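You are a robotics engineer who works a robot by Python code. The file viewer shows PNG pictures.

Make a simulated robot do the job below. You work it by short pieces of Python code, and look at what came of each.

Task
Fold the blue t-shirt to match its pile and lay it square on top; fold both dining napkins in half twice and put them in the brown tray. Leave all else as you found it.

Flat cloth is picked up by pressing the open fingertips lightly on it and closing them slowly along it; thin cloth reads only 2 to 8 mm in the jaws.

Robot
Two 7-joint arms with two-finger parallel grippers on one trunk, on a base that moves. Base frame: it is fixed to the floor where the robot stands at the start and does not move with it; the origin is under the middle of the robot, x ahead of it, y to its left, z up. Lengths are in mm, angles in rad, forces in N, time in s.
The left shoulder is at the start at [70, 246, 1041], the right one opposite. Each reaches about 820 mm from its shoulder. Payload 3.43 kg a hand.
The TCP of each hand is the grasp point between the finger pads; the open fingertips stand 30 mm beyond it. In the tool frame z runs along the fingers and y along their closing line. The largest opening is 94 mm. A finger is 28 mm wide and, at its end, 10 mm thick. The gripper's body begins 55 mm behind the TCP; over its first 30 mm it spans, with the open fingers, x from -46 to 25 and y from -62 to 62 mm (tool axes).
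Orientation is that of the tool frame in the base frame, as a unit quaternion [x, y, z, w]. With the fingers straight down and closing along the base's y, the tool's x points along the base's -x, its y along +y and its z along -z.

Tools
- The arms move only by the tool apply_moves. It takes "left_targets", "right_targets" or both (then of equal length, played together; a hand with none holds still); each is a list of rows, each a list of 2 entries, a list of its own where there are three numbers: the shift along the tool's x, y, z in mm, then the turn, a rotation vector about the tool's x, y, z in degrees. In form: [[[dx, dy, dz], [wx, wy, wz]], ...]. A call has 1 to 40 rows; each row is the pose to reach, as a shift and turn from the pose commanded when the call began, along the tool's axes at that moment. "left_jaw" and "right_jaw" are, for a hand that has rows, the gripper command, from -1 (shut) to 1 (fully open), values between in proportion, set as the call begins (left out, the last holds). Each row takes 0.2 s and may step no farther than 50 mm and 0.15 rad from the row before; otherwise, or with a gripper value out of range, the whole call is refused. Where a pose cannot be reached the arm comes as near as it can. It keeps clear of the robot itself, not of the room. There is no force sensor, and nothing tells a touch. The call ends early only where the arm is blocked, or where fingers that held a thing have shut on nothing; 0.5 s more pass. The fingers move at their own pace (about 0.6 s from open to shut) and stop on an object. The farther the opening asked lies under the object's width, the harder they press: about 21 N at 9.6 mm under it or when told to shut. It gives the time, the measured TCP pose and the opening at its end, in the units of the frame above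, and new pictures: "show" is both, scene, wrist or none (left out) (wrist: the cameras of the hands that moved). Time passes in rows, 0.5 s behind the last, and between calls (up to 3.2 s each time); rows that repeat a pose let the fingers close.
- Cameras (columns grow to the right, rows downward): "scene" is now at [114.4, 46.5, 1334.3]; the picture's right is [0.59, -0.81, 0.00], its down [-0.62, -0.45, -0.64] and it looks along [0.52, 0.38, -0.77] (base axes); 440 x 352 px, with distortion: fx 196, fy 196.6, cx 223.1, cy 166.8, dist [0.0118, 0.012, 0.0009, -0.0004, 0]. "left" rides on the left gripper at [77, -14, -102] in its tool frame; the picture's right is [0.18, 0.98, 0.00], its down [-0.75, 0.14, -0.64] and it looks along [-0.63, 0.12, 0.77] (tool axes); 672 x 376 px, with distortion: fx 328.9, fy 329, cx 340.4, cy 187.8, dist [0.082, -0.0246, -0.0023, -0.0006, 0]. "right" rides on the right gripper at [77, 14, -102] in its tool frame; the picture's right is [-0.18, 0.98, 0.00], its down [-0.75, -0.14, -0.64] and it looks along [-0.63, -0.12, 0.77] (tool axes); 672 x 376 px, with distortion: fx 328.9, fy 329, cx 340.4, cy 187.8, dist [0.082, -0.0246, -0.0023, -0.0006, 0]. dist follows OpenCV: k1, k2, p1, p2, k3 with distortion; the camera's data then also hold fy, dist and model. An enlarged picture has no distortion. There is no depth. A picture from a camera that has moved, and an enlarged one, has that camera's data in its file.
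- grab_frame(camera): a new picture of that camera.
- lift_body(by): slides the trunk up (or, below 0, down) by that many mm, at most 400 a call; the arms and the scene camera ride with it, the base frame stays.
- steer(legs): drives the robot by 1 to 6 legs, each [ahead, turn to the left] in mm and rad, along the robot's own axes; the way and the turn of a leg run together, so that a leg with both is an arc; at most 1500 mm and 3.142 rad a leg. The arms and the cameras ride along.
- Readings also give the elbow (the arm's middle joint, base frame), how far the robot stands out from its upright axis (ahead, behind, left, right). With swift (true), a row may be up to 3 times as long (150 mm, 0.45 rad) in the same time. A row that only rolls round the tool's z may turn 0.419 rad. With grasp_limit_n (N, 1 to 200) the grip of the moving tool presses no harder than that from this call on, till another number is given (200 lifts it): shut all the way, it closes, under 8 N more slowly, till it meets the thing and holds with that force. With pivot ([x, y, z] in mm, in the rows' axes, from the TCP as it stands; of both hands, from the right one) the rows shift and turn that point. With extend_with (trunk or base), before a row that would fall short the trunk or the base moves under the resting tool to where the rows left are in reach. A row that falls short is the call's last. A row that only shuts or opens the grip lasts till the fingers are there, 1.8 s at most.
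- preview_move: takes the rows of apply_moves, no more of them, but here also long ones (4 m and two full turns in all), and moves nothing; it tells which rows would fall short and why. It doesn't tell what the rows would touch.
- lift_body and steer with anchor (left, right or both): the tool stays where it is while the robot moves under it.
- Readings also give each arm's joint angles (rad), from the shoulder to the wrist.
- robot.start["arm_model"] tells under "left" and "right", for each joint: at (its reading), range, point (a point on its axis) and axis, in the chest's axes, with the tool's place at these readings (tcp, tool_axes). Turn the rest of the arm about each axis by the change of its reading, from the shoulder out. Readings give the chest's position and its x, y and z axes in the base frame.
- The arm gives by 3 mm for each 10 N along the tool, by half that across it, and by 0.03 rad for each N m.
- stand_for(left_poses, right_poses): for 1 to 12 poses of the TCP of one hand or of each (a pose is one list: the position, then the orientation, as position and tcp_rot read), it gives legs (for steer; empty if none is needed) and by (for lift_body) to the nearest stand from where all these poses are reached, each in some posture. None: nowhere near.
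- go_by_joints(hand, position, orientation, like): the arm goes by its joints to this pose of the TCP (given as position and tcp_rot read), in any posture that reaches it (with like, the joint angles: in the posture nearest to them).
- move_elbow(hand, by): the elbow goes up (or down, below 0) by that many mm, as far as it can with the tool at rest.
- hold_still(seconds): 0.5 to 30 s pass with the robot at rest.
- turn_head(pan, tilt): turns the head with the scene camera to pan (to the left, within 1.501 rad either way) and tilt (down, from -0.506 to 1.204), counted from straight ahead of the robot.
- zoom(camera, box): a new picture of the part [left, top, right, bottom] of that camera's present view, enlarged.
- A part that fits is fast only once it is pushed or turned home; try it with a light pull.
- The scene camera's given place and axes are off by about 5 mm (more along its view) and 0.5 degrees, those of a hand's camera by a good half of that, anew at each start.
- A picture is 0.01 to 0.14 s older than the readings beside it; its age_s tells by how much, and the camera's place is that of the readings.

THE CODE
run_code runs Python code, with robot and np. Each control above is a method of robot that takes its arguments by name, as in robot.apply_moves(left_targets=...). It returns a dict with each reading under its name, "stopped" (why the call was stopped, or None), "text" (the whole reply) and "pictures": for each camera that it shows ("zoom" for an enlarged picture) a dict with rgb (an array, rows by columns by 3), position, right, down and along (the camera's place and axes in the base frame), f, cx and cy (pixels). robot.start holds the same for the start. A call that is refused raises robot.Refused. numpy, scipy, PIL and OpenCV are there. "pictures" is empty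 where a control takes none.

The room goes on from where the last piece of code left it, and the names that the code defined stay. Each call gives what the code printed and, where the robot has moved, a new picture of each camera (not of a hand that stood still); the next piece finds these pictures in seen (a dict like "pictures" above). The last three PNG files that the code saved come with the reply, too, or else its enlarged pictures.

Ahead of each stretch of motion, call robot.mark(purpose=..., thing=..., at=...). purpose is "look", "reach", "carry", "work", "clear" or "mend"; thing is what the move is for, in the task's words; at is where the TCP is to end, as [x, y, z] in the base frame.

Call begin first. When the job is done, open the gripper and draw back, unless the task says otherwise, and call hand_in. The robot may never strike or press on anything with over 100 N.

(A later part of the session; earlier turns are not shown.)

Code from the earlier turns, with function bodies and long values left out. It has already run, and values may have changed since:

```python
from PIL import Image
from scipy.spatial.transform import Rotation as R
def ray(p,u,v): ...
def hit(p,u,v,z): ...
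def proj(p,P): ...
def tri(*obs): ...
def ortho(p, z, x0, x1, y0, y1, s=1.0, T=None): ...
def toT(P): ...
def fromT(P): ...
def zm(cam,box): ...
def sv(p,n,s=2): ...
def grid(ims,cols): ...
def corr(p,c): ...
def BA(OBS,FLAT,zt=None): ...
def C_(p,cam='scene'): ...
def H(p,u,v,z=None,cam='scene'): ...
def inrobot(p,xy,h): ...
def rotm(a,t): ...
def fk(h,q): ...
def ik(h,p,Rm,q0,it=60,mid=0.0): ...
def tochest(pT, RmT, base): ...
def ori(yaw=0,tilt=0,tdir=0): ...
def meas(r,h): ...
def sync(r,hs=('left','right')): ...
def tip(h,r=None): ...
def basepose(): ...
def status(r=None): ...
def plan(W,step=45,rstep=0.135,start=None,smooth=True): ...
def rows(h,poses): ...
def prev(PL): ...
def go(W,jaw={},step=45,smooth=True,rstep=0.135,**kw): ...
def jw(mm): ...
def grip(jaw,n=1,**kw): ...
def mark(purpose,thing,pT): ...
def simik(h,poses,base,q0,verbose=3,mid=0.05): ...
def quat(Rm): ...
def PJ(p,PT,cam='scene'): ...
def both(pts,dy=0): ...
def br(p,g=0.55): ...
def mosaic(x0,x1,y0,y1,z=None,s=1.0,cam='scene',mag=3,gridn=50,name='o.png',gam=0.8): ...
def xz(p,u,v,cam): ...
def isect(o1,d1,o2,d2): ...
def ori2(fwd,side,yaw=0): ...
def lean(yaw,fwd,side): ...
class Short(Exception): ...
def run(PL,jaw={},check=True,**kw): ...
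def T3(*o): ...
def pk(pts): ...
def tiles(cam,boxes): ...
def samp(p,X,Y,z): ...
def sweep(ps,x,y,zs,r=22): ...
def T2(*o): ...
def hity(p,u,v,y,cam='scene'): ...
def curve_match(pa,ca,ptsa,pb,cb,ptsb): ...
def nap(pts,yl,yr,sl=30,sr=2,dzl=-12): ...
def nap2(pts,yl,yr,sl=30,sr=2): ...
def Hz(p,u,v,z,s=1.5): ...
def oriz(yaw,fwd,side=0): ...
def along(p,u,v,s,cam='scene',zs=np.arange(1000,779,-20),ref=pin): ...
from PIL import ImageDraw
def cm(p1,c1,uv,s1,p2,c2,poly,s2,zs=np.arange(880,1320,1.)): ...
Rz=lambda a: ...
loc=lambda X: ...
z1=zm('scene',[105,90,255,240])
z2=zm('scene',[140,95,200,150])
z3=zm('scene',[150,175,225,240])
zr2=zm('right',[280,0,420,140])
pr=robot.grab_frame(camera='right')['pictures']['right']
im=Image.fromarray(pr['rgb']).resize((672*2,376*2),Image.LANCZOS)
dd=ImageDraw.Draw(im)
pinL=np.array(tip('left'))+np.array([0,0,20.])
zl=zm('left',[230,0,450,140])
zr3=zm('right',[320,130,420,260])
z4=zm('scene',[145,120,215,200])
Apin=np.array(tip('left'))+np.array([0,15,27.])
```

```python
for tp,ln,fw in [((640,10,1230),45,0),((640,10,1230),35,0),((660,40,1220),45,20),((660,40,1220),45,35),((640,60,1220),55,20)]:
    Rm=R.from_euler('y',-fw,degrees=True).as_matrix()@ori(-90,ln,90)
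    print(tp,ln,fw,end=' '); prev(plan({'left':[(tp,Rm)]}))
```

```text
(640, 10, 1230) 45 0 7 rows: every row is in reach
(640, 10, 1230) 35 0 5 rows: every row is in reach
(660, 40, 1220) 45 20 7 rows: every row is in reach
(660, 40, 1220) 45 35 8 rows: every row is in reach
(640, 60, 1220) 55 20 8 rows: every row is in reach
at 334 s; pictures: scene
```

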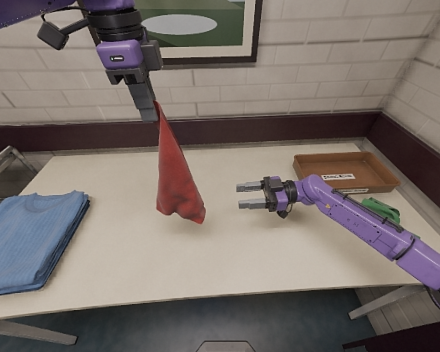

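```python
mark('mend','red dining napkin',(640,-20,1260))
r=go({'left':[((640,-10,1245),ori(-90,48,90))]},show='none')
status()
z1=zm('scene',[85,90,255,250]); sv(br(z1,0.7),'z1.png',2)
zr=zm('right',[250,0,470,260]); sv(br(zr,0.9),'zr.png',1.4)
```

```text
t 335.5 stopped None base [ 151.7 -178.9   -4.1 1164.4]
  left tip [ 641.3  -10.1 1244.6] cmd [ 640.  -10. 1245.] w 6.2 q [2.67, 0.05, 0.7, 1.39, 0.12, -2.63, 0.18] elb [ 390.   47. 1413.]
  right tip [ 640.5 -250.1 1004.6] cmd [ 640. -250. 1005.] w 49.6 q [0.84, 0.86, 2.09, 1.68, -0.18, -1.1, -1.28] elb [ 353. -644. 1036.]
at 336 s; pictures: scene, left, z1.png, zr.png
```

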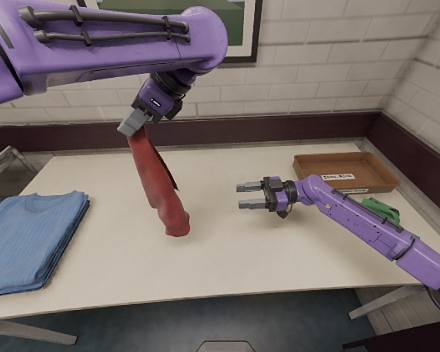

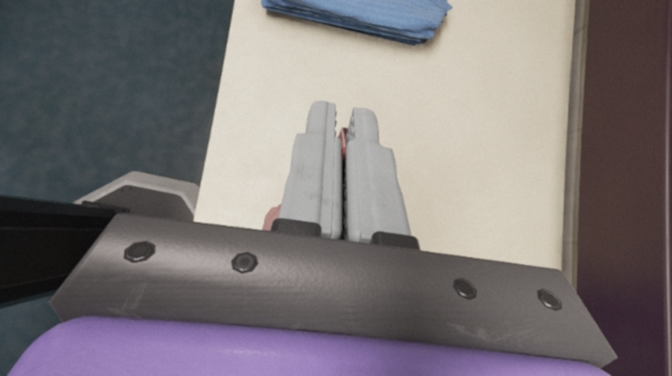

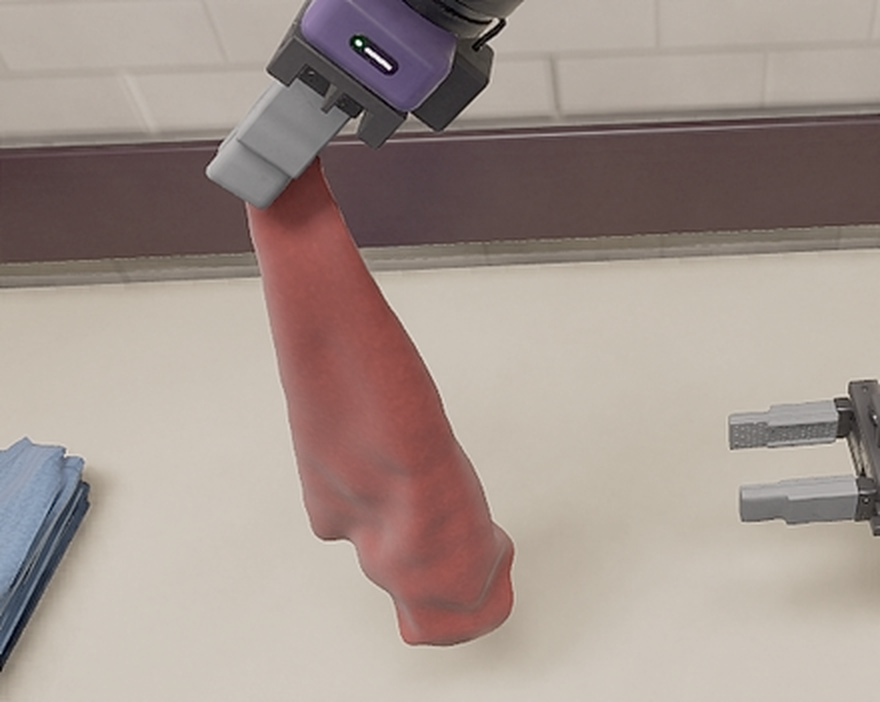

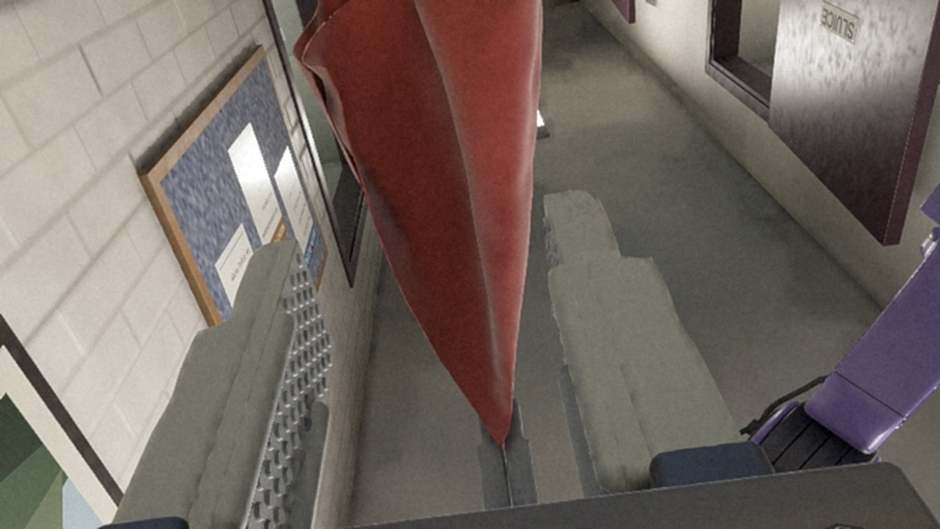

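```python
robot.hold_still(seconds=2.0)
z1=zm('scene',[85,90,255,250]); sv(br(z1,0.7),'z1.png',2)
zr=zm('right',[250,0,470,260]); sv(br(zr,0.9),'zr.png',1.4)
```

```text
at 342 s; pictures: scene, z1.png, zr.png
```

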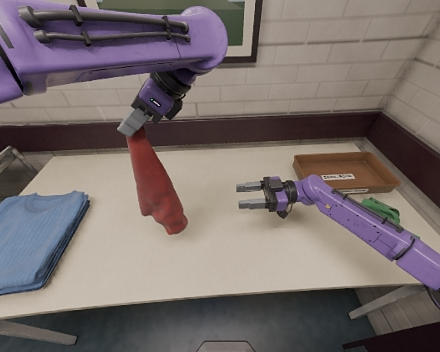

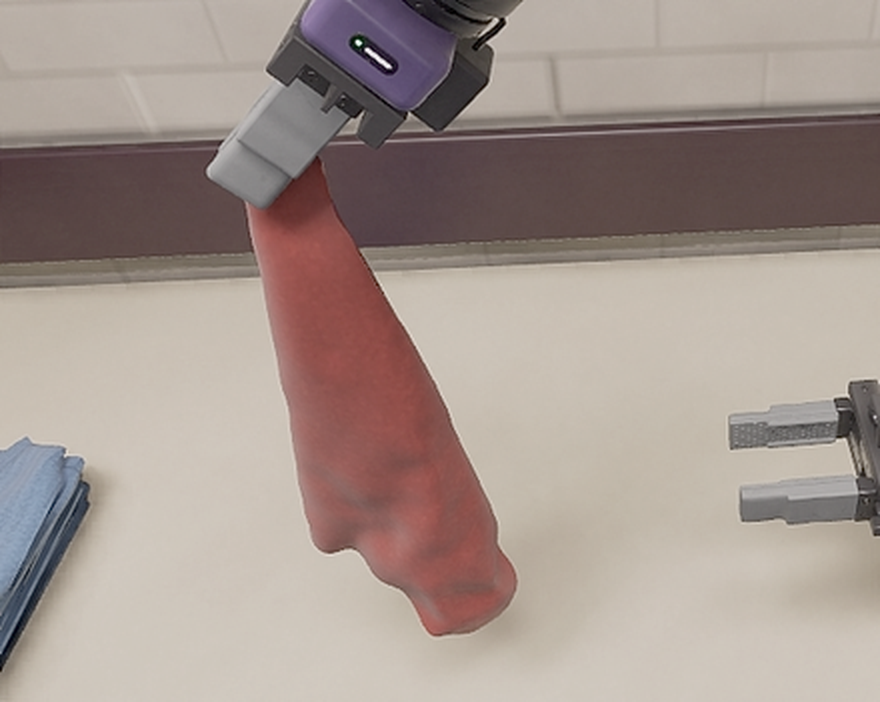

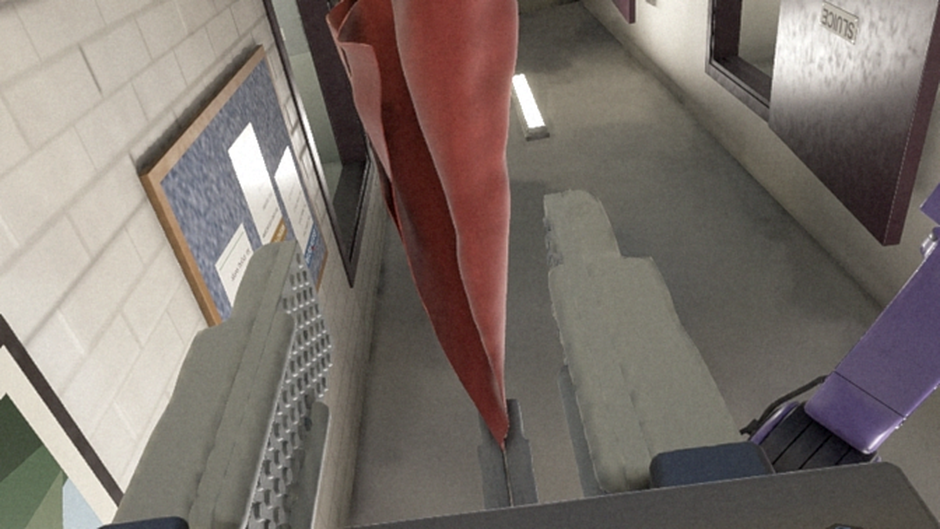

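```python
zr_b=zm('right',[280,0,420,110]); sv(br(zr_b,0.8),'zr.png',1.5)
z1=zm('scene',[110,130,220,245]); sv(br(z1,0.7),'z1.png',1.6)
RLh=ori(-90,48,90)
Apin=np.array(tip('left'))+RLh@np.array([15,0,-27.]); print(Apin)
for z in range(970,1050,10):
    X=H(zr,372/1.4,45/1.4,z,'right'); print(np.round(X),round(np.linalg.norm(X-Apin)),np.round(np.ravel(PJ(z1,X))*1.6))
```

```text
[ 641.3  -20.2 1273.8]
[ 651. -186.  970.] 346 [600. 349.]
[ 658. -133.  980.] 315 [514. 336.]
[664. -80. 990.] 291 [428. 323.]
[ 671.  -27. 1000.] 275 [340. 309.]
[ 678.   26. 1010.] 270 [250. 295.]
[ 685.   80. 1020.] 276 [159. 281.]
[ 691.  133. 1030.] 292 [ 67. 267.]
[ 698.  186. 1040.] 317 [-27. 253.]
at 342 s; pictures: zr.png, z1.png
```

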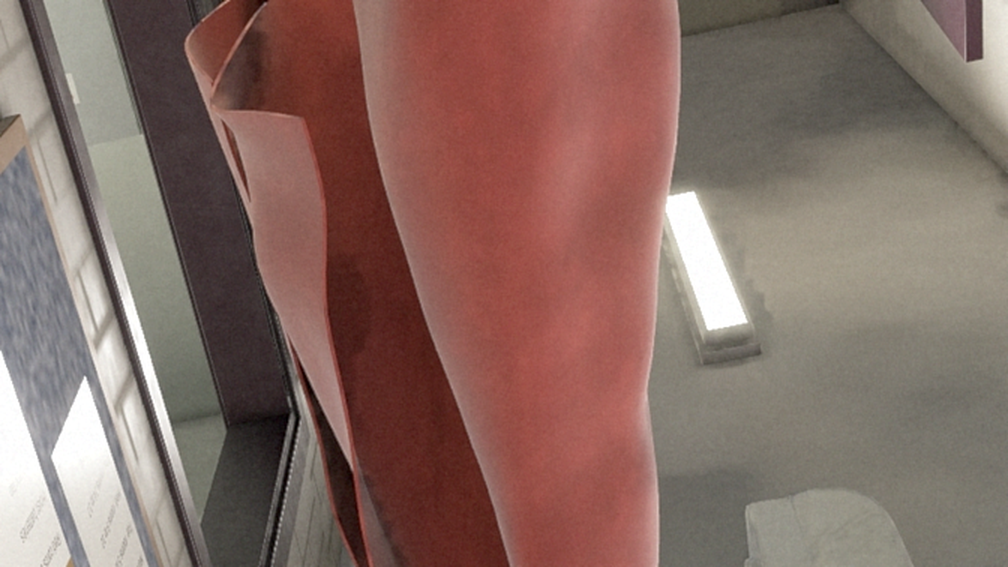

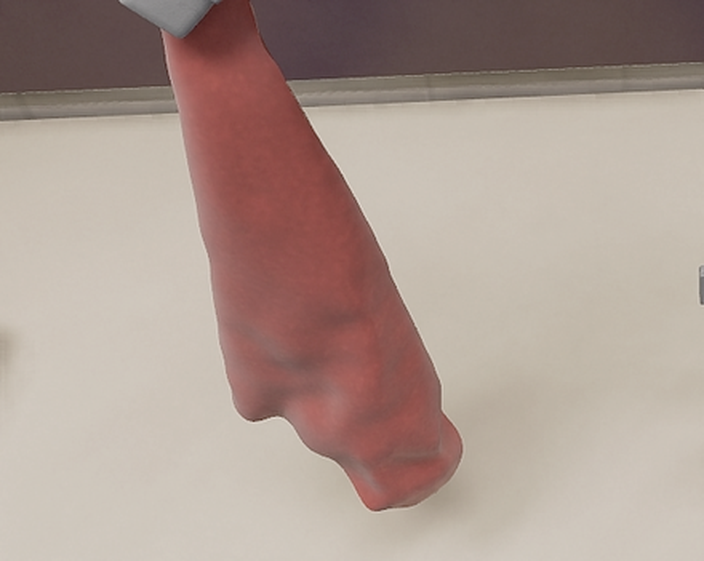

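```python
mark('mend','red dining napkin',(675,-165,1010))
r=go({'right':[((675,-135,1012),None)]},jaw={'right':jw(32)},step=30,show='none')
status()
zr_c=zm('right',[270,0,430,130]); sv(br(zr_c,0.8),'zr.png',1.5)
z1=zm('scene',[110,130,250,245]); sv(br(z1,0.7),'z1.png',1.6)
```

```text
t 343.1 stopped None base [ 151.6 -179.2   -4.1 1164.7]
  left tip [ 640.8  -10.1 1244.3] cmd [ 640.  -10. 1245.] w 6.2 q [2.67, 0.06, 0.7, 1.39, 0.12, -2.63, 0.18] elb [ 390.   49. 1413.]
  right tip [ 674.6 -135.  1011.1] cmd [ 675. -135. 1012.] w 31.6 q [0.96, 0.54, 1.98, 1.5, -0.35, -0.93, -1.25] elb [ 417. -570. 1025.]
at 343 s; pictures: scene, right, zr.png, z1.png
```

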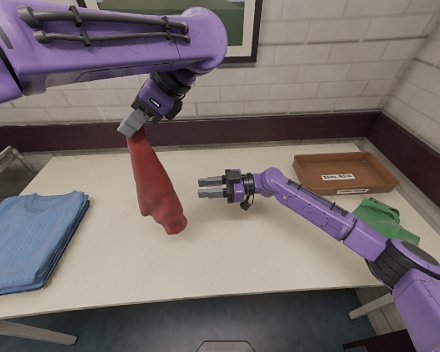

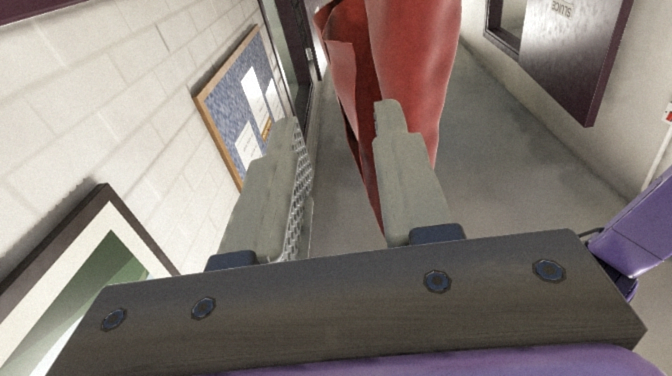

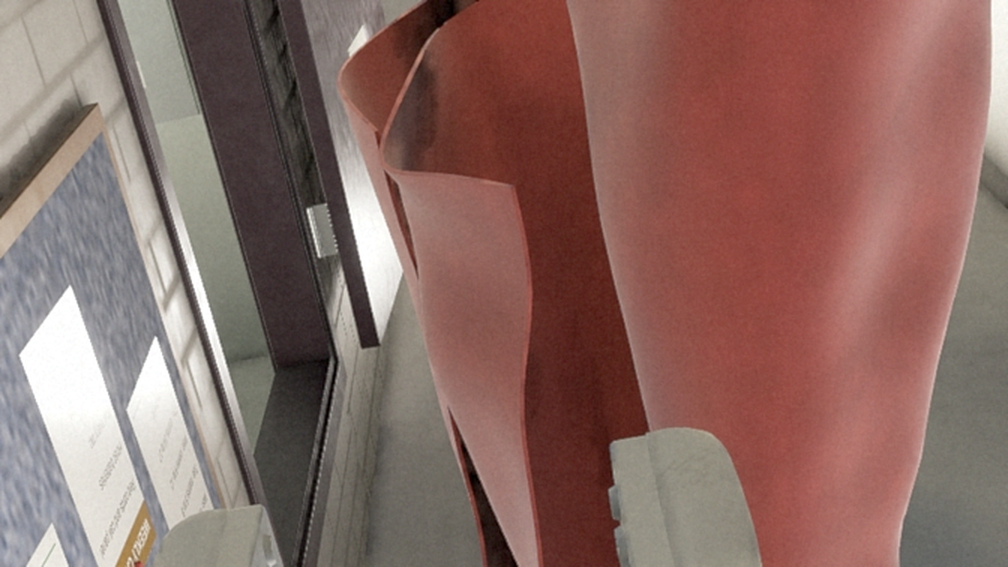

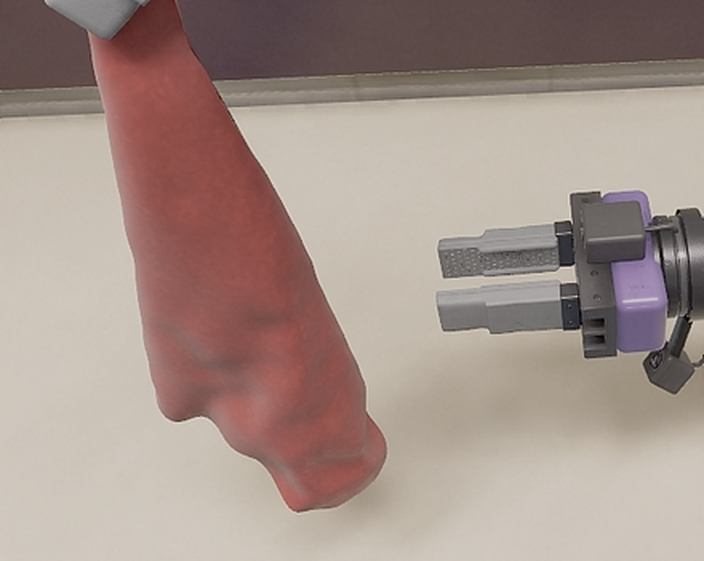

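```python
def TT(a,b): 
    X,e=T3((zr_b,'right',a[0]/1.5,a[1]/1.5),(zr_c,'right',b[0]/1.5,b[1]/1.5)); return np.round(X,1),e
print('corner',TT((304,118),(514,186)))
print('bend',TT((213,105),(385,160)))
print('back',TT((186,45),(339,78)))
print('slit',TT((244,176),(417,275)))
print('kink',TT((353,470),(535,560)))
Eb=[(304,118),(320,170),(327,220),(327,300),(338,390),(353,470),(366,565)]
for uv in [(524,230),(531,300),(525,400),(530,500)]: print('edge',cm(zr_c,'right',uv,1.5,zr_b,'right',Eb,1.5,zs=np.arange(975,1100,.25)))
Sb=[(304,118),(260,112),(220,110),(213,100),(240,35),(265,0)]
for uv in [(480,180),(440,174),(400,171)]: print('side',cm(zr_c,'right',uv,1.5,zr_b,'right',Sb,1.5,zs=np.arange(975,1030,.1)))
```

```text
corner (array([665.2, -68.5, 992. ]), [0.5, 0.5])
bend (array([683.2, -45.5, 991.2]), [0.6, 0.6])
back (array([691. , -12.9, 985.7]), [0.7, 0.7])
slit (array([ 678.9,  -65.7, 1000.4]), [1.1, 1.1])
kink (array([ 674.3,  -34.7, 1064.1]), [1.9, 1.9])
edge (np.float64(0.1619845176057265), array([664., -74., 996.]), array([312., 145.]))
edge (np.float64(0.15787271760355986), array([ 665.,  -70., 1006.]), array([325., 204.]))
edge (np.float64(0.8553867205174924), array([ 668.,  -70., 1020.]), array([327., 289.]))
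edge (np.float64(0.7473283812394159), array([ 670.,  -69., 1035.]), array([336., 378.]))
side (np.float64(0.12691631033229833), array([670., -37., 998.]), array([298., 117.]))
side (np.float64(0.08024923551308592), array([676., -35., 997.]), array([266., 113.]))
side (np.float64(0.12072950058448247), array([682., -34., 995.]), array([234., 111.]))
at 343 s; pictures: none, as the robot has not moved
```

```python
mark('mend','red dining napkin',(673,-76,1008))
r=go({'right':[((674,-90,1008),None),((673.5,-46,1007),None)]},jaw={'right':jw(27)},step=[30,15])
zr_d=zm('right',[250,20,430,170]); sv(br(zr_d,0.8),'zr.png',1.5)
status()
```

```text
t 344.8 stopped None base [ 151.7 -179.    -4.1 1164.7]
  left tip [ 640.8  -10.  1244.3] cmd [ 640.  -10. 1245.] w 6.2 q [2.67, 0.06, 0.7, 1.39, 0.12, -2.63, 0.18] elb [ 390.   49. 1413.]
  right tip [ 673.7  -45.7 1006.4] cmd [ 673.5  -46.  1007. ] w 26.7 q [1.01, 0.32, 1.9, 1.38, -0.42, -0.78, -1.29] elb [ 444. -511. 1023.]
at 345 s; pictures: scene, right, zr.png
```

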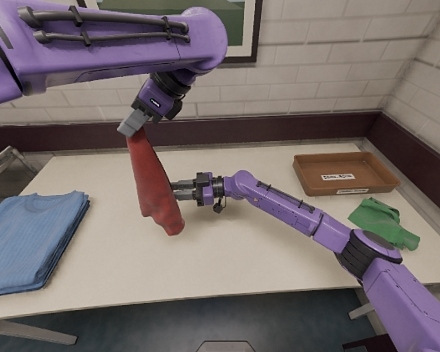

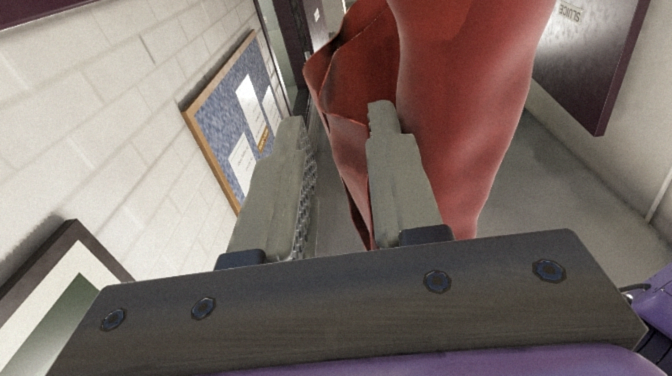

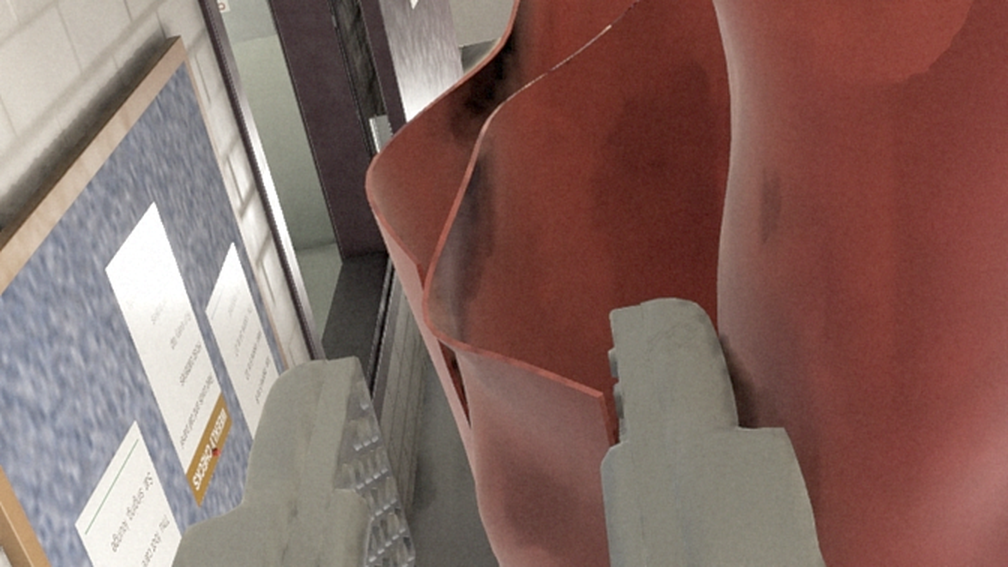

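```python
def T2(pa,a,pb,b,s=1.5): 
    X,e=T3((pa,'right',a[0]/s,a[1]/s),(pb,'right',b[0]/s,b[1]/s)); return np.round(X,1),e
print('corner',T2(zr_c,(514,186),zr_d,(603,394)))
print('bend',T2(zr_c,(385,160),zr_d,(427,315)))
print('other',T2(zr_c,(378,135),zr_d,(420,268)))
print('back',T2(zr_c,(339,78),zr_d,(367,190)))
for z in (988,992,996): print(z,np.round(H(zr_d,603/1.5,394/1.5,z,'right')),np.round(H(zr_d,420/1.5,268/1.5,z,'right')),np.round(H(zr_d,445/1.5,342/1.5,z,'right')))
```

```text
corner (array([663.2, -70.1, 991.2]), [1.6, 1.6])
bend (array([682. , -41. , 992.1]), [1.3, 1.3])
other (array([683.6, -27.4, 991.6]), [1.3, 1.3])
back (array([689.6, -13.6, 985.4]), [0.9, 0.9])
988 [661. -76. 988.] [681. -38. 988.] [677. -59. 988.]
992 [662. -68. 992.] [682. -27. 992.] [678. -50. 992.]
996 [662. -61. 996.] [684. -17. 996.] [679. -41. 996.]
at 345 s; pictures: none, as the robot has not moved
```

```python
mark('mend','red dining napkin',(673,-76,1008))
r=grip({'right':-1}); status()
W={'left':[((630,-15,1215),ori(-90,30,90)),((605,-20,1165),ori(-90,10,90)),((580,-24,1120),ori(-90,5,-90))],
   'right':[((660,-130,1030),ori(90,68,90)),((620,-225,1075),ori(90,35,90)),((580,-280,1120),ori(90,5,90))]}
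for a,b in zip(W['left'],W['right']): print(round(np.linalg.norm(np.array(a[0])-np.array(b[0]))))
prev(plan(W,step=30))
```

```text
t 345.5 stopped None base [ 151.7 -178.8   -4.1 1164.7]
  left tip [ 640.9   -9.7 1244.2] cmd [ 640.  -10. 1245.] w 6.2 q [2.67, 0.06, 0.7, 1.39, 0.12, -2.63, 0.18] elb [ 390.   49. 1413.]
  right tip [ 673.9  -45.5 1006.2] cmd [ 673.5  -46.  1007. ] w 1.9 q [1.01, 0.32, 1.9, 1.38, -0.42, -0.78, -1.29] elb [ 444. -511. 1023.]
220
224
256
12 rows: every row is in reach
at 346 s; pictures: scene, right
```

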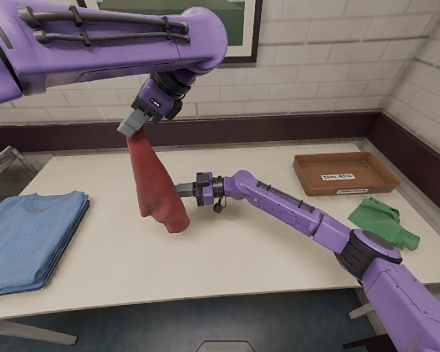

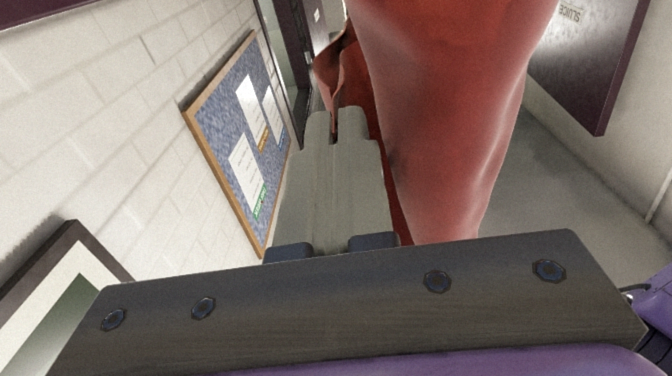

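```python
mark('mend','red dining napkin',(580,-280,1150))
r=go(W,step=30,show='both'); status()
z1=zm('scene',[110,130,300,310]); sv(br(z1,0.7),'z1.png',1.8)
```

```text
t 348.9 stopped None base [ 151.6 -178.6   -4.1 1164.6]
  left tip [ 580.2  -23.7 1118.8] cmd [ 580.  -24. 1120.] w 6.2 q [2.5, 0.92, 1.05, 2.0, -0.36, -1.84, 0.03] elb [ 383.  266. 1313.]
  right tip [ 580.4 -280.1 1120. ] cmd [ 580. -280. 1120.] w 1.9 q [2.22, 0.59, 1.34, 1.8, -0.4, -1.84, 0.09] elb [ 400. -582. 1315.]
at 349 s; pictures: scene, right, left, z1.png
```

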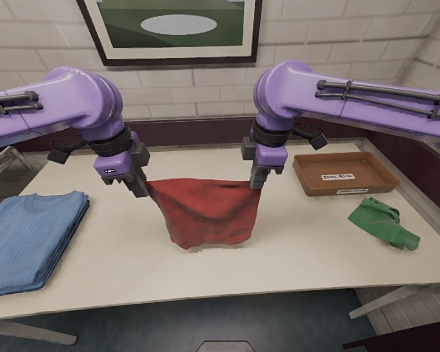

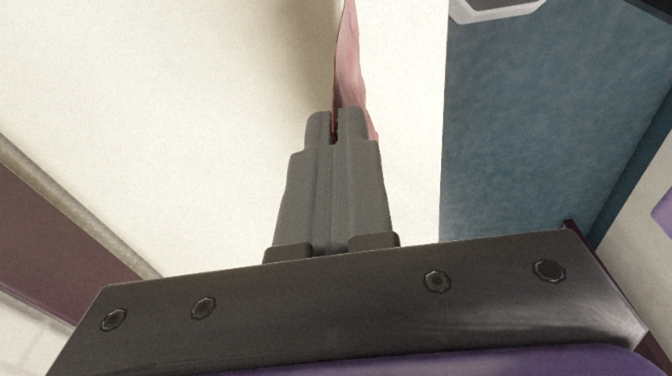

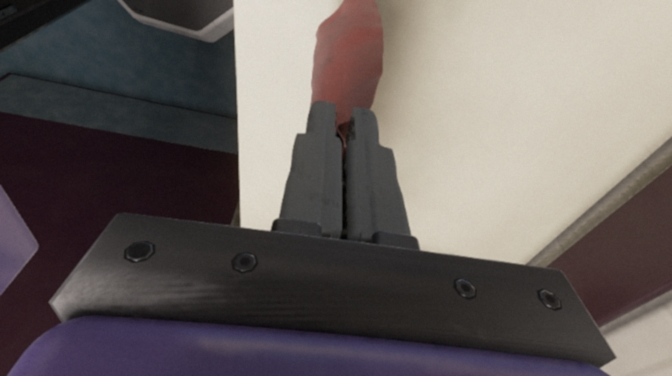

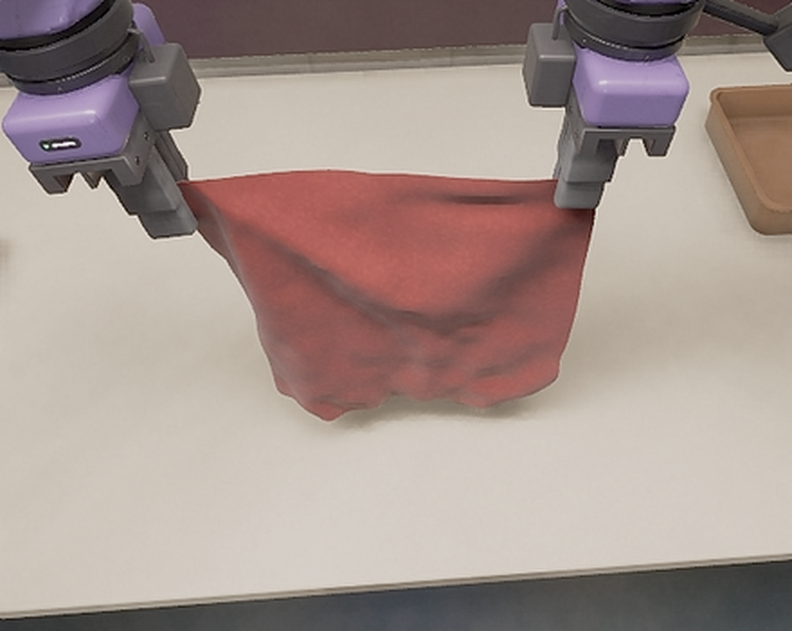

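```python
z1=zm('scene',[135,160,275,272]); sv(br(z1,0.7),'z1.png',2.2)
zl=zm('left',[270,0,420,150]); sv(br(zl,0.6),'zl.png',1.2)
zr=zm('right',[270,0,420,150]); sv(br(zr,0.8),'zr.png',1.2)
```

```text
at 353 s; pictures: z1.png, zl.png, zr.png
```

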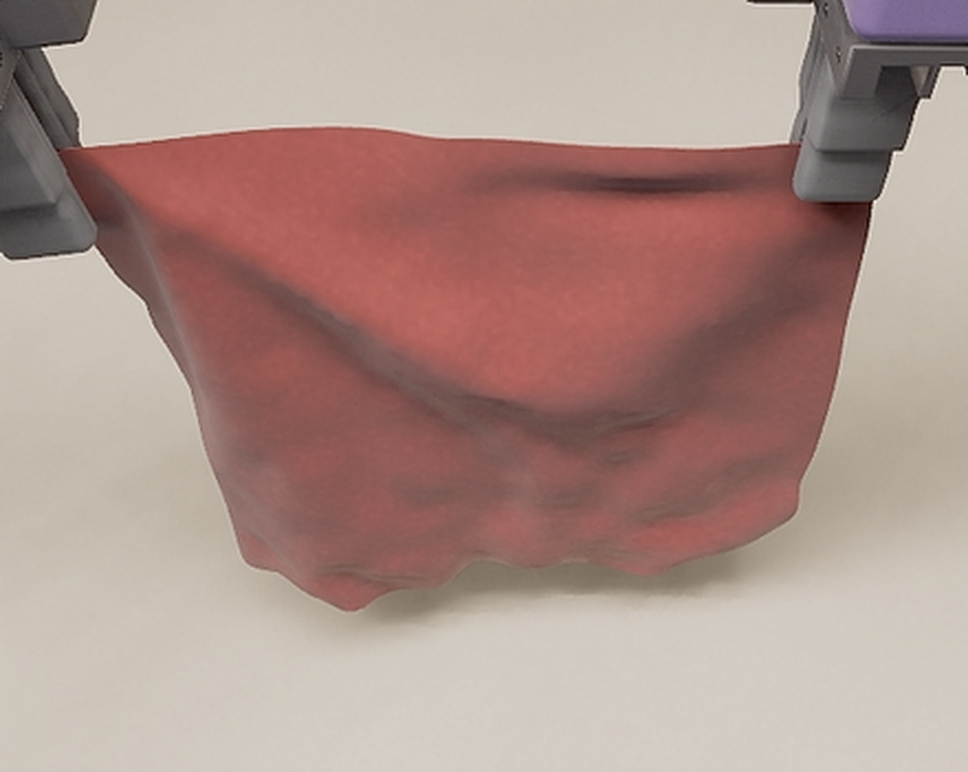

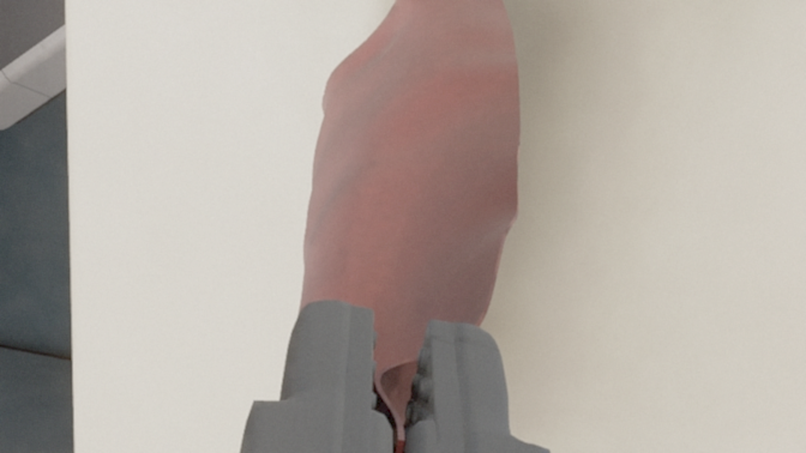

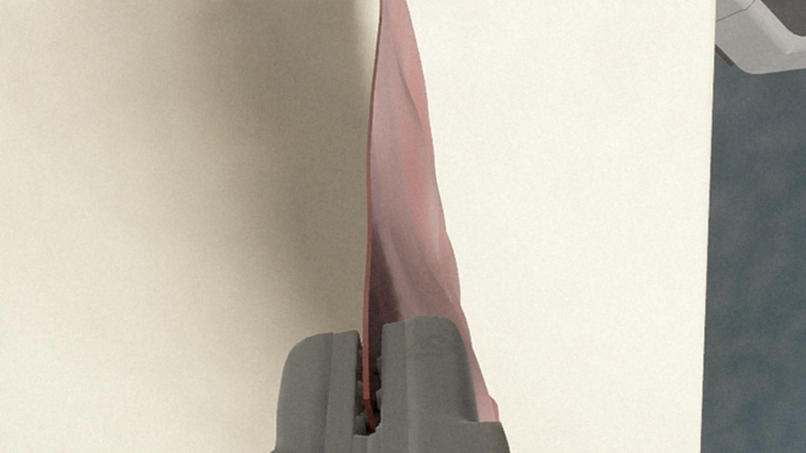

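```python
mark('mend','red dining napkin',(580,-18,1150))
r=go({'left':[((580,-11,1119),ori(-90,15,90))]},step=10,show='none'); status()
z1=zm('scene',[125,160,275,280]); sv(br(z1,0.7),'z1.png',2.2)
zl=zm('left',[270,0,420,150]); sv(br(zl,0.6),'zl.png',1.2)
```

```text
t 354.2 stopped None base [ 151.8 -179.    -4.1 1165.1]
  left tip [ 581.2  -10.4 1118.2] cmd [ 580.  -11. 1119.] w 6.2 q [2.56, 0.68, 0.96, 1.95, -0.3, -2.05, 0.18] elb [ 397.  213. 1357.]
  right tip [ 580.8 -280.2 1119.7] cmd [ 580. -280. 1120.] w 1.9 q [2.22, 0.59, 1.34, 1.8, -0.4, -1.84, 0.09] elb [ 402. -582. 1315.]
at 355 s; pictures: scene, left, z1.png, zl.png
```

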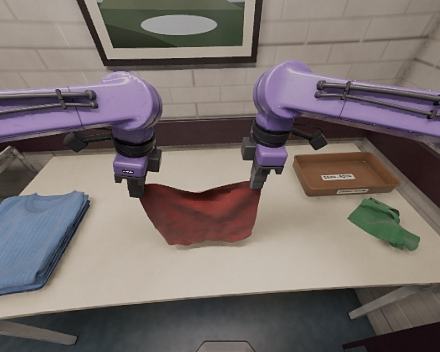

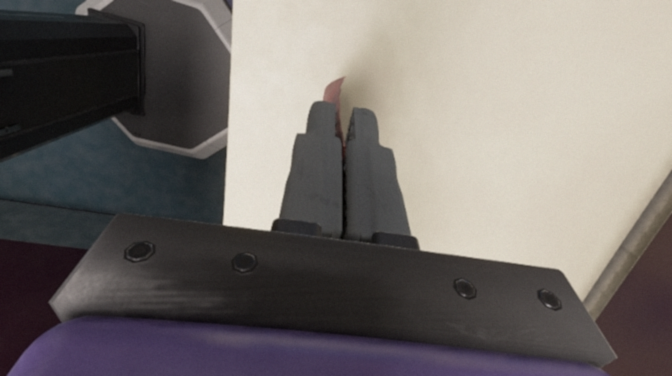

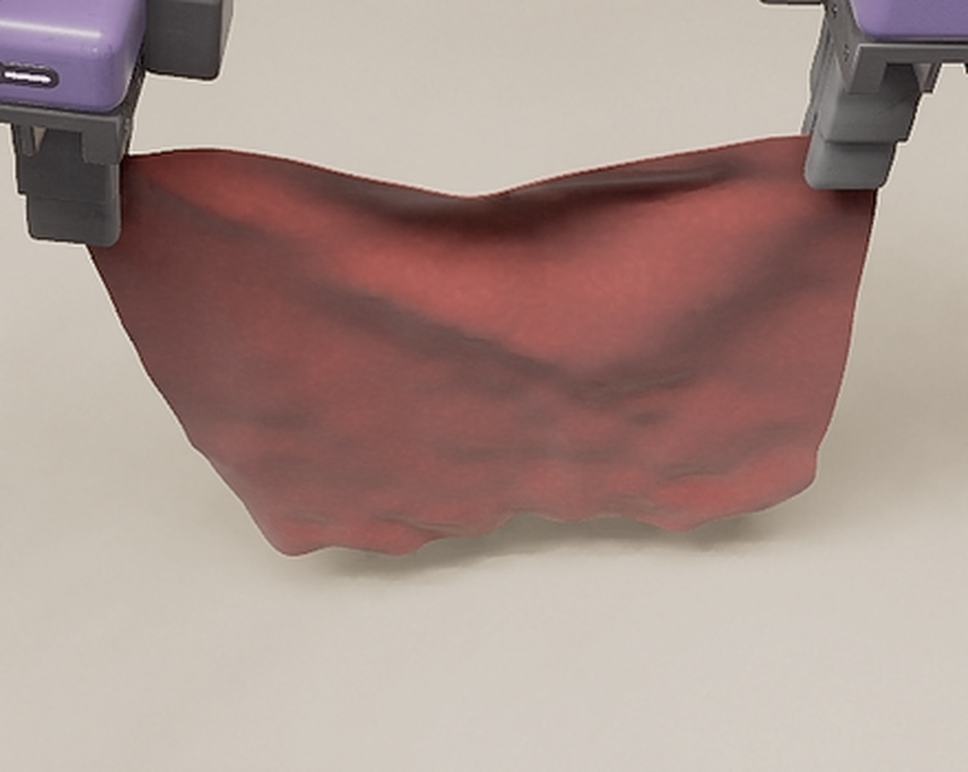

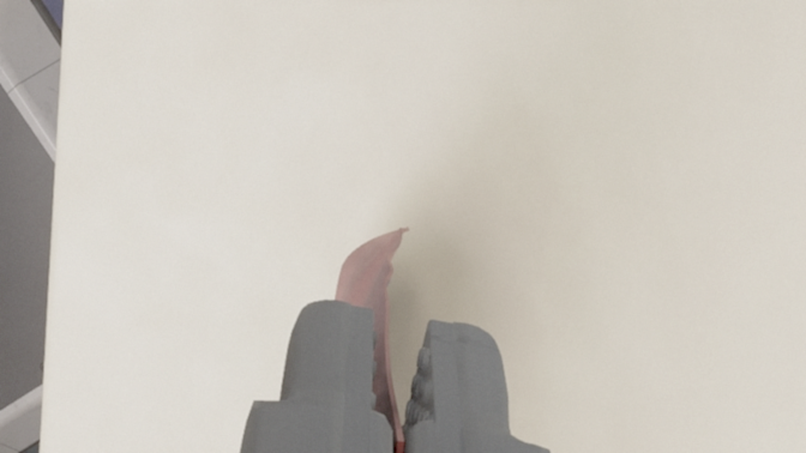

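```python
def nap3(pts,yl,yr,sl=-10,sr=3,dzl=0):
    W={'left':[],'right':[]}
    for x,z,t in pts:
        Ry=R.from_euler('y',-t,degrees=True).as_matrix()
        W['right'].append(((x,yr,z),Ry@ori(90,sr,90)))
        W['left'].append((np.array([x,yl,z])+Ry@np.array([0,0,dzl*1.]),Ry@(ori(-90,sl,-90) if sl>=0 else ori(-90,-sl,90))))
    return W
W=nap3([(556,1088,0),(570,1058,0),(660,1008,4),(756,922,8)],-11,-284)
prev(plan(W,step=30))
W2=nap3([(756,922,8),(725,905,18),(665,852,40),(612,812,56),(598,820,54),(575,836,48),(560,875,35)],-11,-284)
prev(plan(W2,step=40))
```

```text
11 rows: every row is in reach
16 rows: every row is in reach
at 355 s; pictures: scene
```

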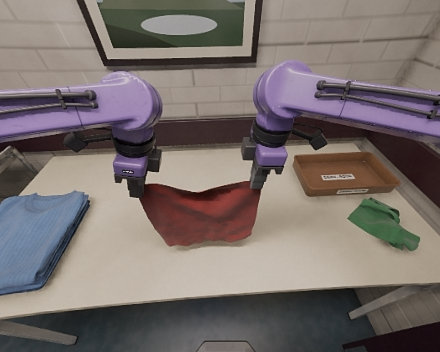

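```python
mark('work','red dining napkin',(752,-284,952))
r=go(W,step=30,show='none'); status()
z1=zm('scene',[140,170,280,282]); sv(br(z1,0.7),'z1.png',2.2)
```

```text
t 358.6 stopped None base [ 151.9 -178.6   -4.1 1164.9]
  left tip [757.1  -9.7 921.6] cmd [756. -11. 922.] w 6.2 q [1.92, 0.55, 1.0, 1.49, -1.01, -1.52, -0.18] elb [ 497.  174. 1239.]
  right tip [ 756.5 -283.3  922.2] cmd [ 756. -284.  922.] w 1.9 q [1.74, 0.32, 1.24, 1.26, -0.98, -1.46, -0.32] elb [ 480. -514. 1203.]
at 359 s; pictures: scene, right, left, z1.png
```

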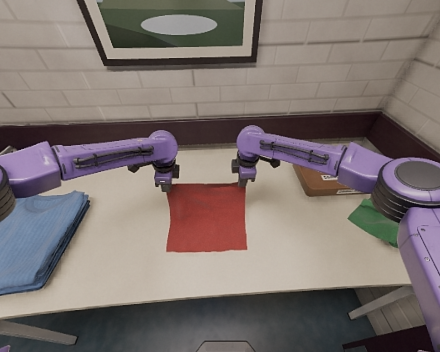

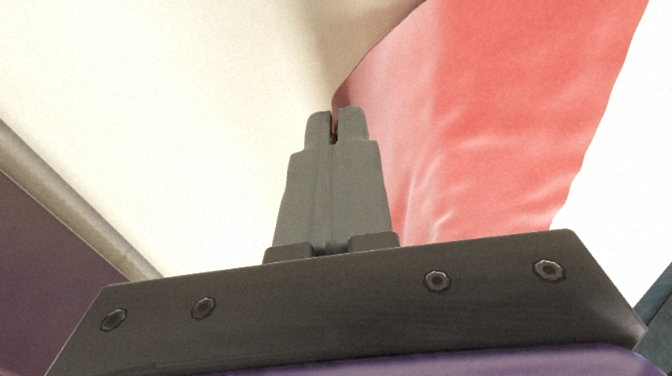

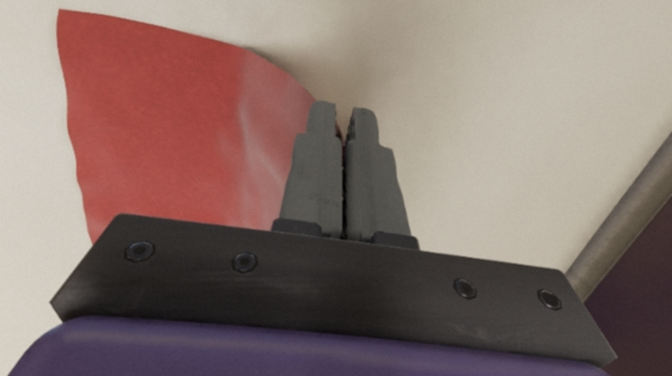

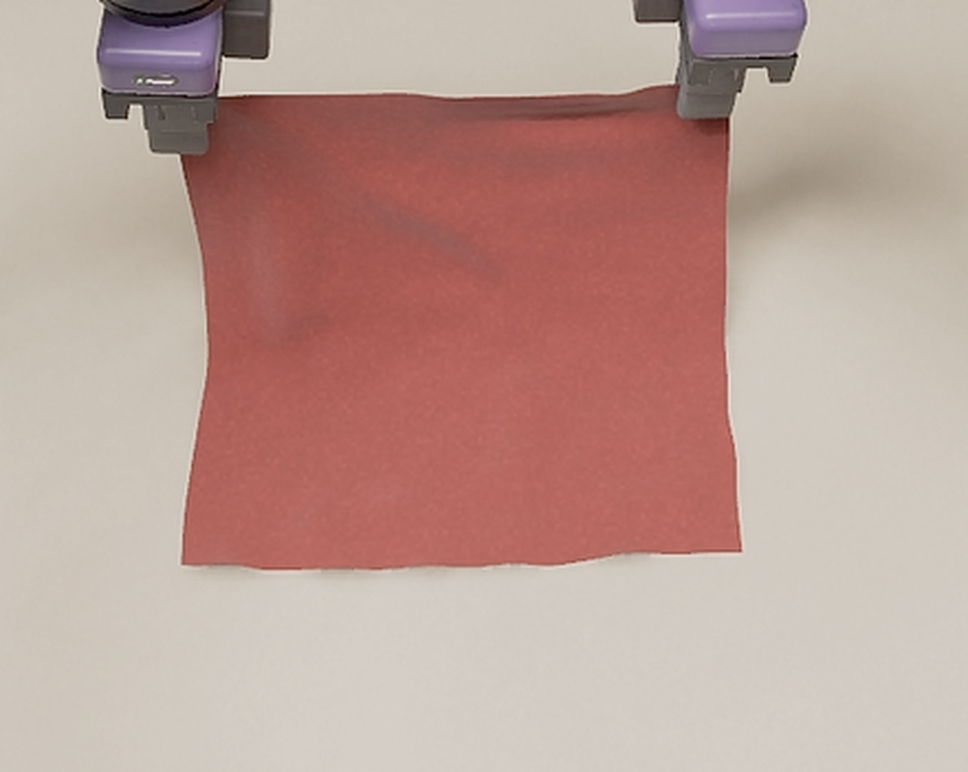

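```python
print(Hz(z1,182,564,782,2.2),Hz(z1,741,550,782,2.2),Hz(z1,460,567,782,2.2))
print(Hz(z1,207,370,783,2.2),Hz(z1,725,370,783,2.2))
print(np.round(H(seen['left'],59,10,782,'left')))
for uv in [(218,97),(682,87),(185,157),(728,120)]:
    for x in (756,): 
        zs=np.arange(850,1000,.5); X=np.array([H(z1,uv[0]/2.2,uv[1]/2.2,z) for z in zs]); i=np.abs(X[:,0]-x).argmin(); print(uv,np.round(X[i]))
```

```text
[589.  -4. 782.] [ 576. -287.  782.] [ 578. -145.  782.]
[698.  -4. 783.] [ 677. -294.  783.]
[591.  -4. 782.]
(218, 97) [756. -33. 946.]
(682, 87) [ 756. -272.  934.]
(185, 157) [756.  -7. 900.]
(728, 120) [ 756. -299.  905.]
at 359 s; pictures: none, as the robot has not moved
```

```python
def nap4(L,Rr,ts,sl=-10,sr=3):
    W={'left':[],'right':[]}
    for l,r_,t in zip(L,Rr,ts):
        Ry=R.from_euler('y',-t,degrees=True).as_matrix()
        W['right'].append((r_,Ry@(ori(90,sr,90) if sr>=0 else ori(90,-sr,-90))))
        W['left'].append((l,Ry@(ori(-90,sl,-90) if sl>=0 else ori(-90,-sl,90))))
    return W
W=nap4([(727,-10,903),(669,-9,851),(616,-8,812)],[(718,-283,906),(652,-281,853),(595,-280,813)],[18,40,56])
mark('work','red dining napkin',(570,-280,830))
r=go(W,step=30,show='both'); status()
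z1=zm('scene',[140,190,280,302]); sv(br(z1,0.7),'z1.png',2.2)
```

```text
t 361.6 stopped None base [ 151.7 -178.7   -4.1 1164.9]
  left tip [616.7  -7.  811.5] cmd [616.  -8. 812.] w 6.2 q [1.64, 0.61, 0.64, 2.26, -2.37, -1.89, 1.34] elb [ 497.  196. 1159.]
  right tip [ 595.3 -280.1  812.6] cmd [ 595. -280.  813.] w 1.9 q [1.46, 0.52, 0.87, 2.2, -2.61, -1.69, 1.07] elb [ 453. -571. 1117.]
at 362 s; pictures: scene, right, left, z1.png
```

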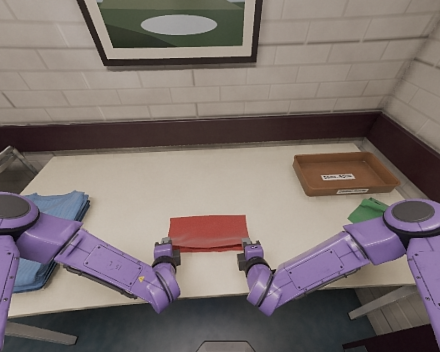

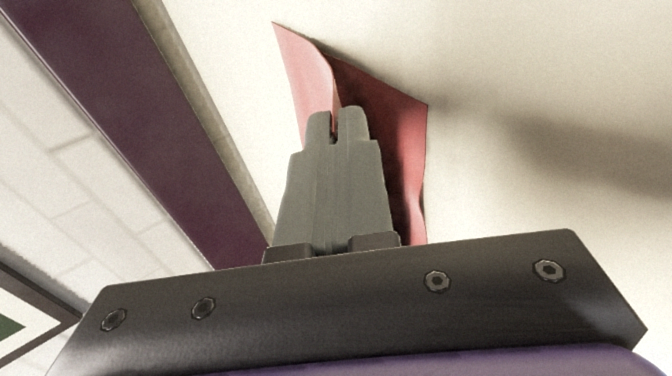

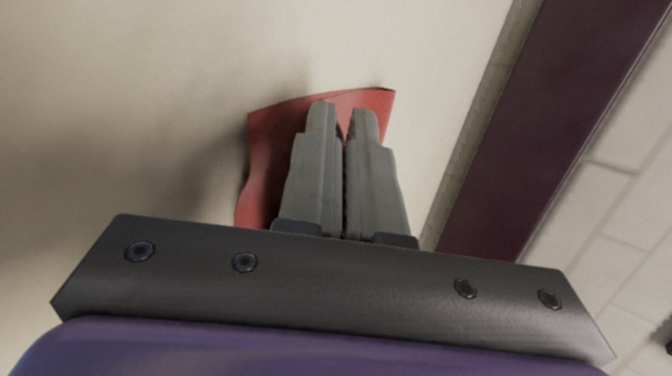

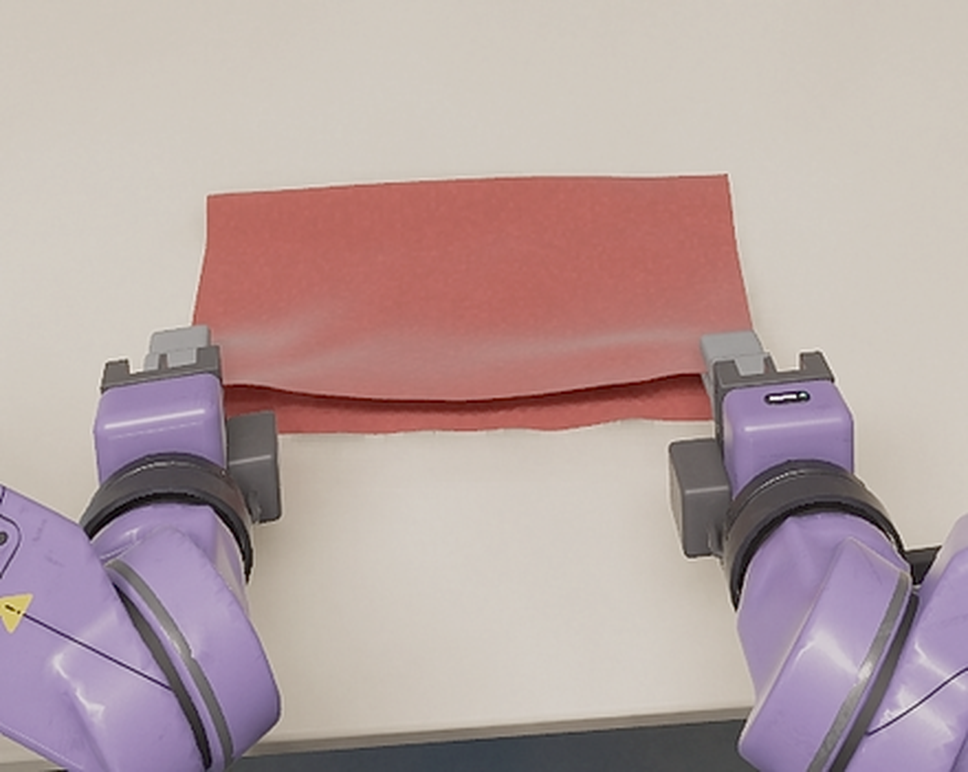

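```python
print(Hz(z1,207,196,784,2.2),Hz(z1,727,174,784,2.2),Hz(z1,470,179,785,2.2),Hz(z1,470,429,782,2.2))
print(np.round(H(seen['left'],248,114,782,'left')),np.round(H(seen['right'],428,105,782,'right')))
```

```text
[722.  -1. 784.] [ 714. -301.  784.] [ 721. -152.  785.] [ 578. -150.  782.]
[589.  -3. 782.] [ 571. -289.  782.]
at 362 s; pictures: none, as the robot has not moved
```

```python
mark('clear','red dining napkin',(530,-280,900))
grip({'left':jw(26),'right':jw(26)})
W=nap4([(602,-8,820),(580,-6,837),(570,5,878)],[(581,-280,821),(560,-280,838),(552,-278,878)],[54,48,33])
r=go(W,step=[15,25,40],show='both'); status()
z1=zm('scene',[150,195,270,291]); sv(br(z1,0.7),'z1.png',2.2)
```

```text
t 364.7 stopped None base [ 151.7 -178.9   -4.1 1164.8]
  left tip [570.3   5.1 877.1] cmd [570.   5. 878.] w 26.4 q [2.0, 0.87, 0.74, 2.5, -1.9, -1.62, 0.82] elb [ 445.  257. 1228.]
  right tip [ 552.8 -278.5  878. ] cmd [ 552. -278.  878.] w 25.7 q [1.7, 0.66, 1.09, 2.39, -1.96, -1.53, 0.73] elb [ 436. -603. 1182.]
at 365 s; pictures: scene, right, left, z1.png
```

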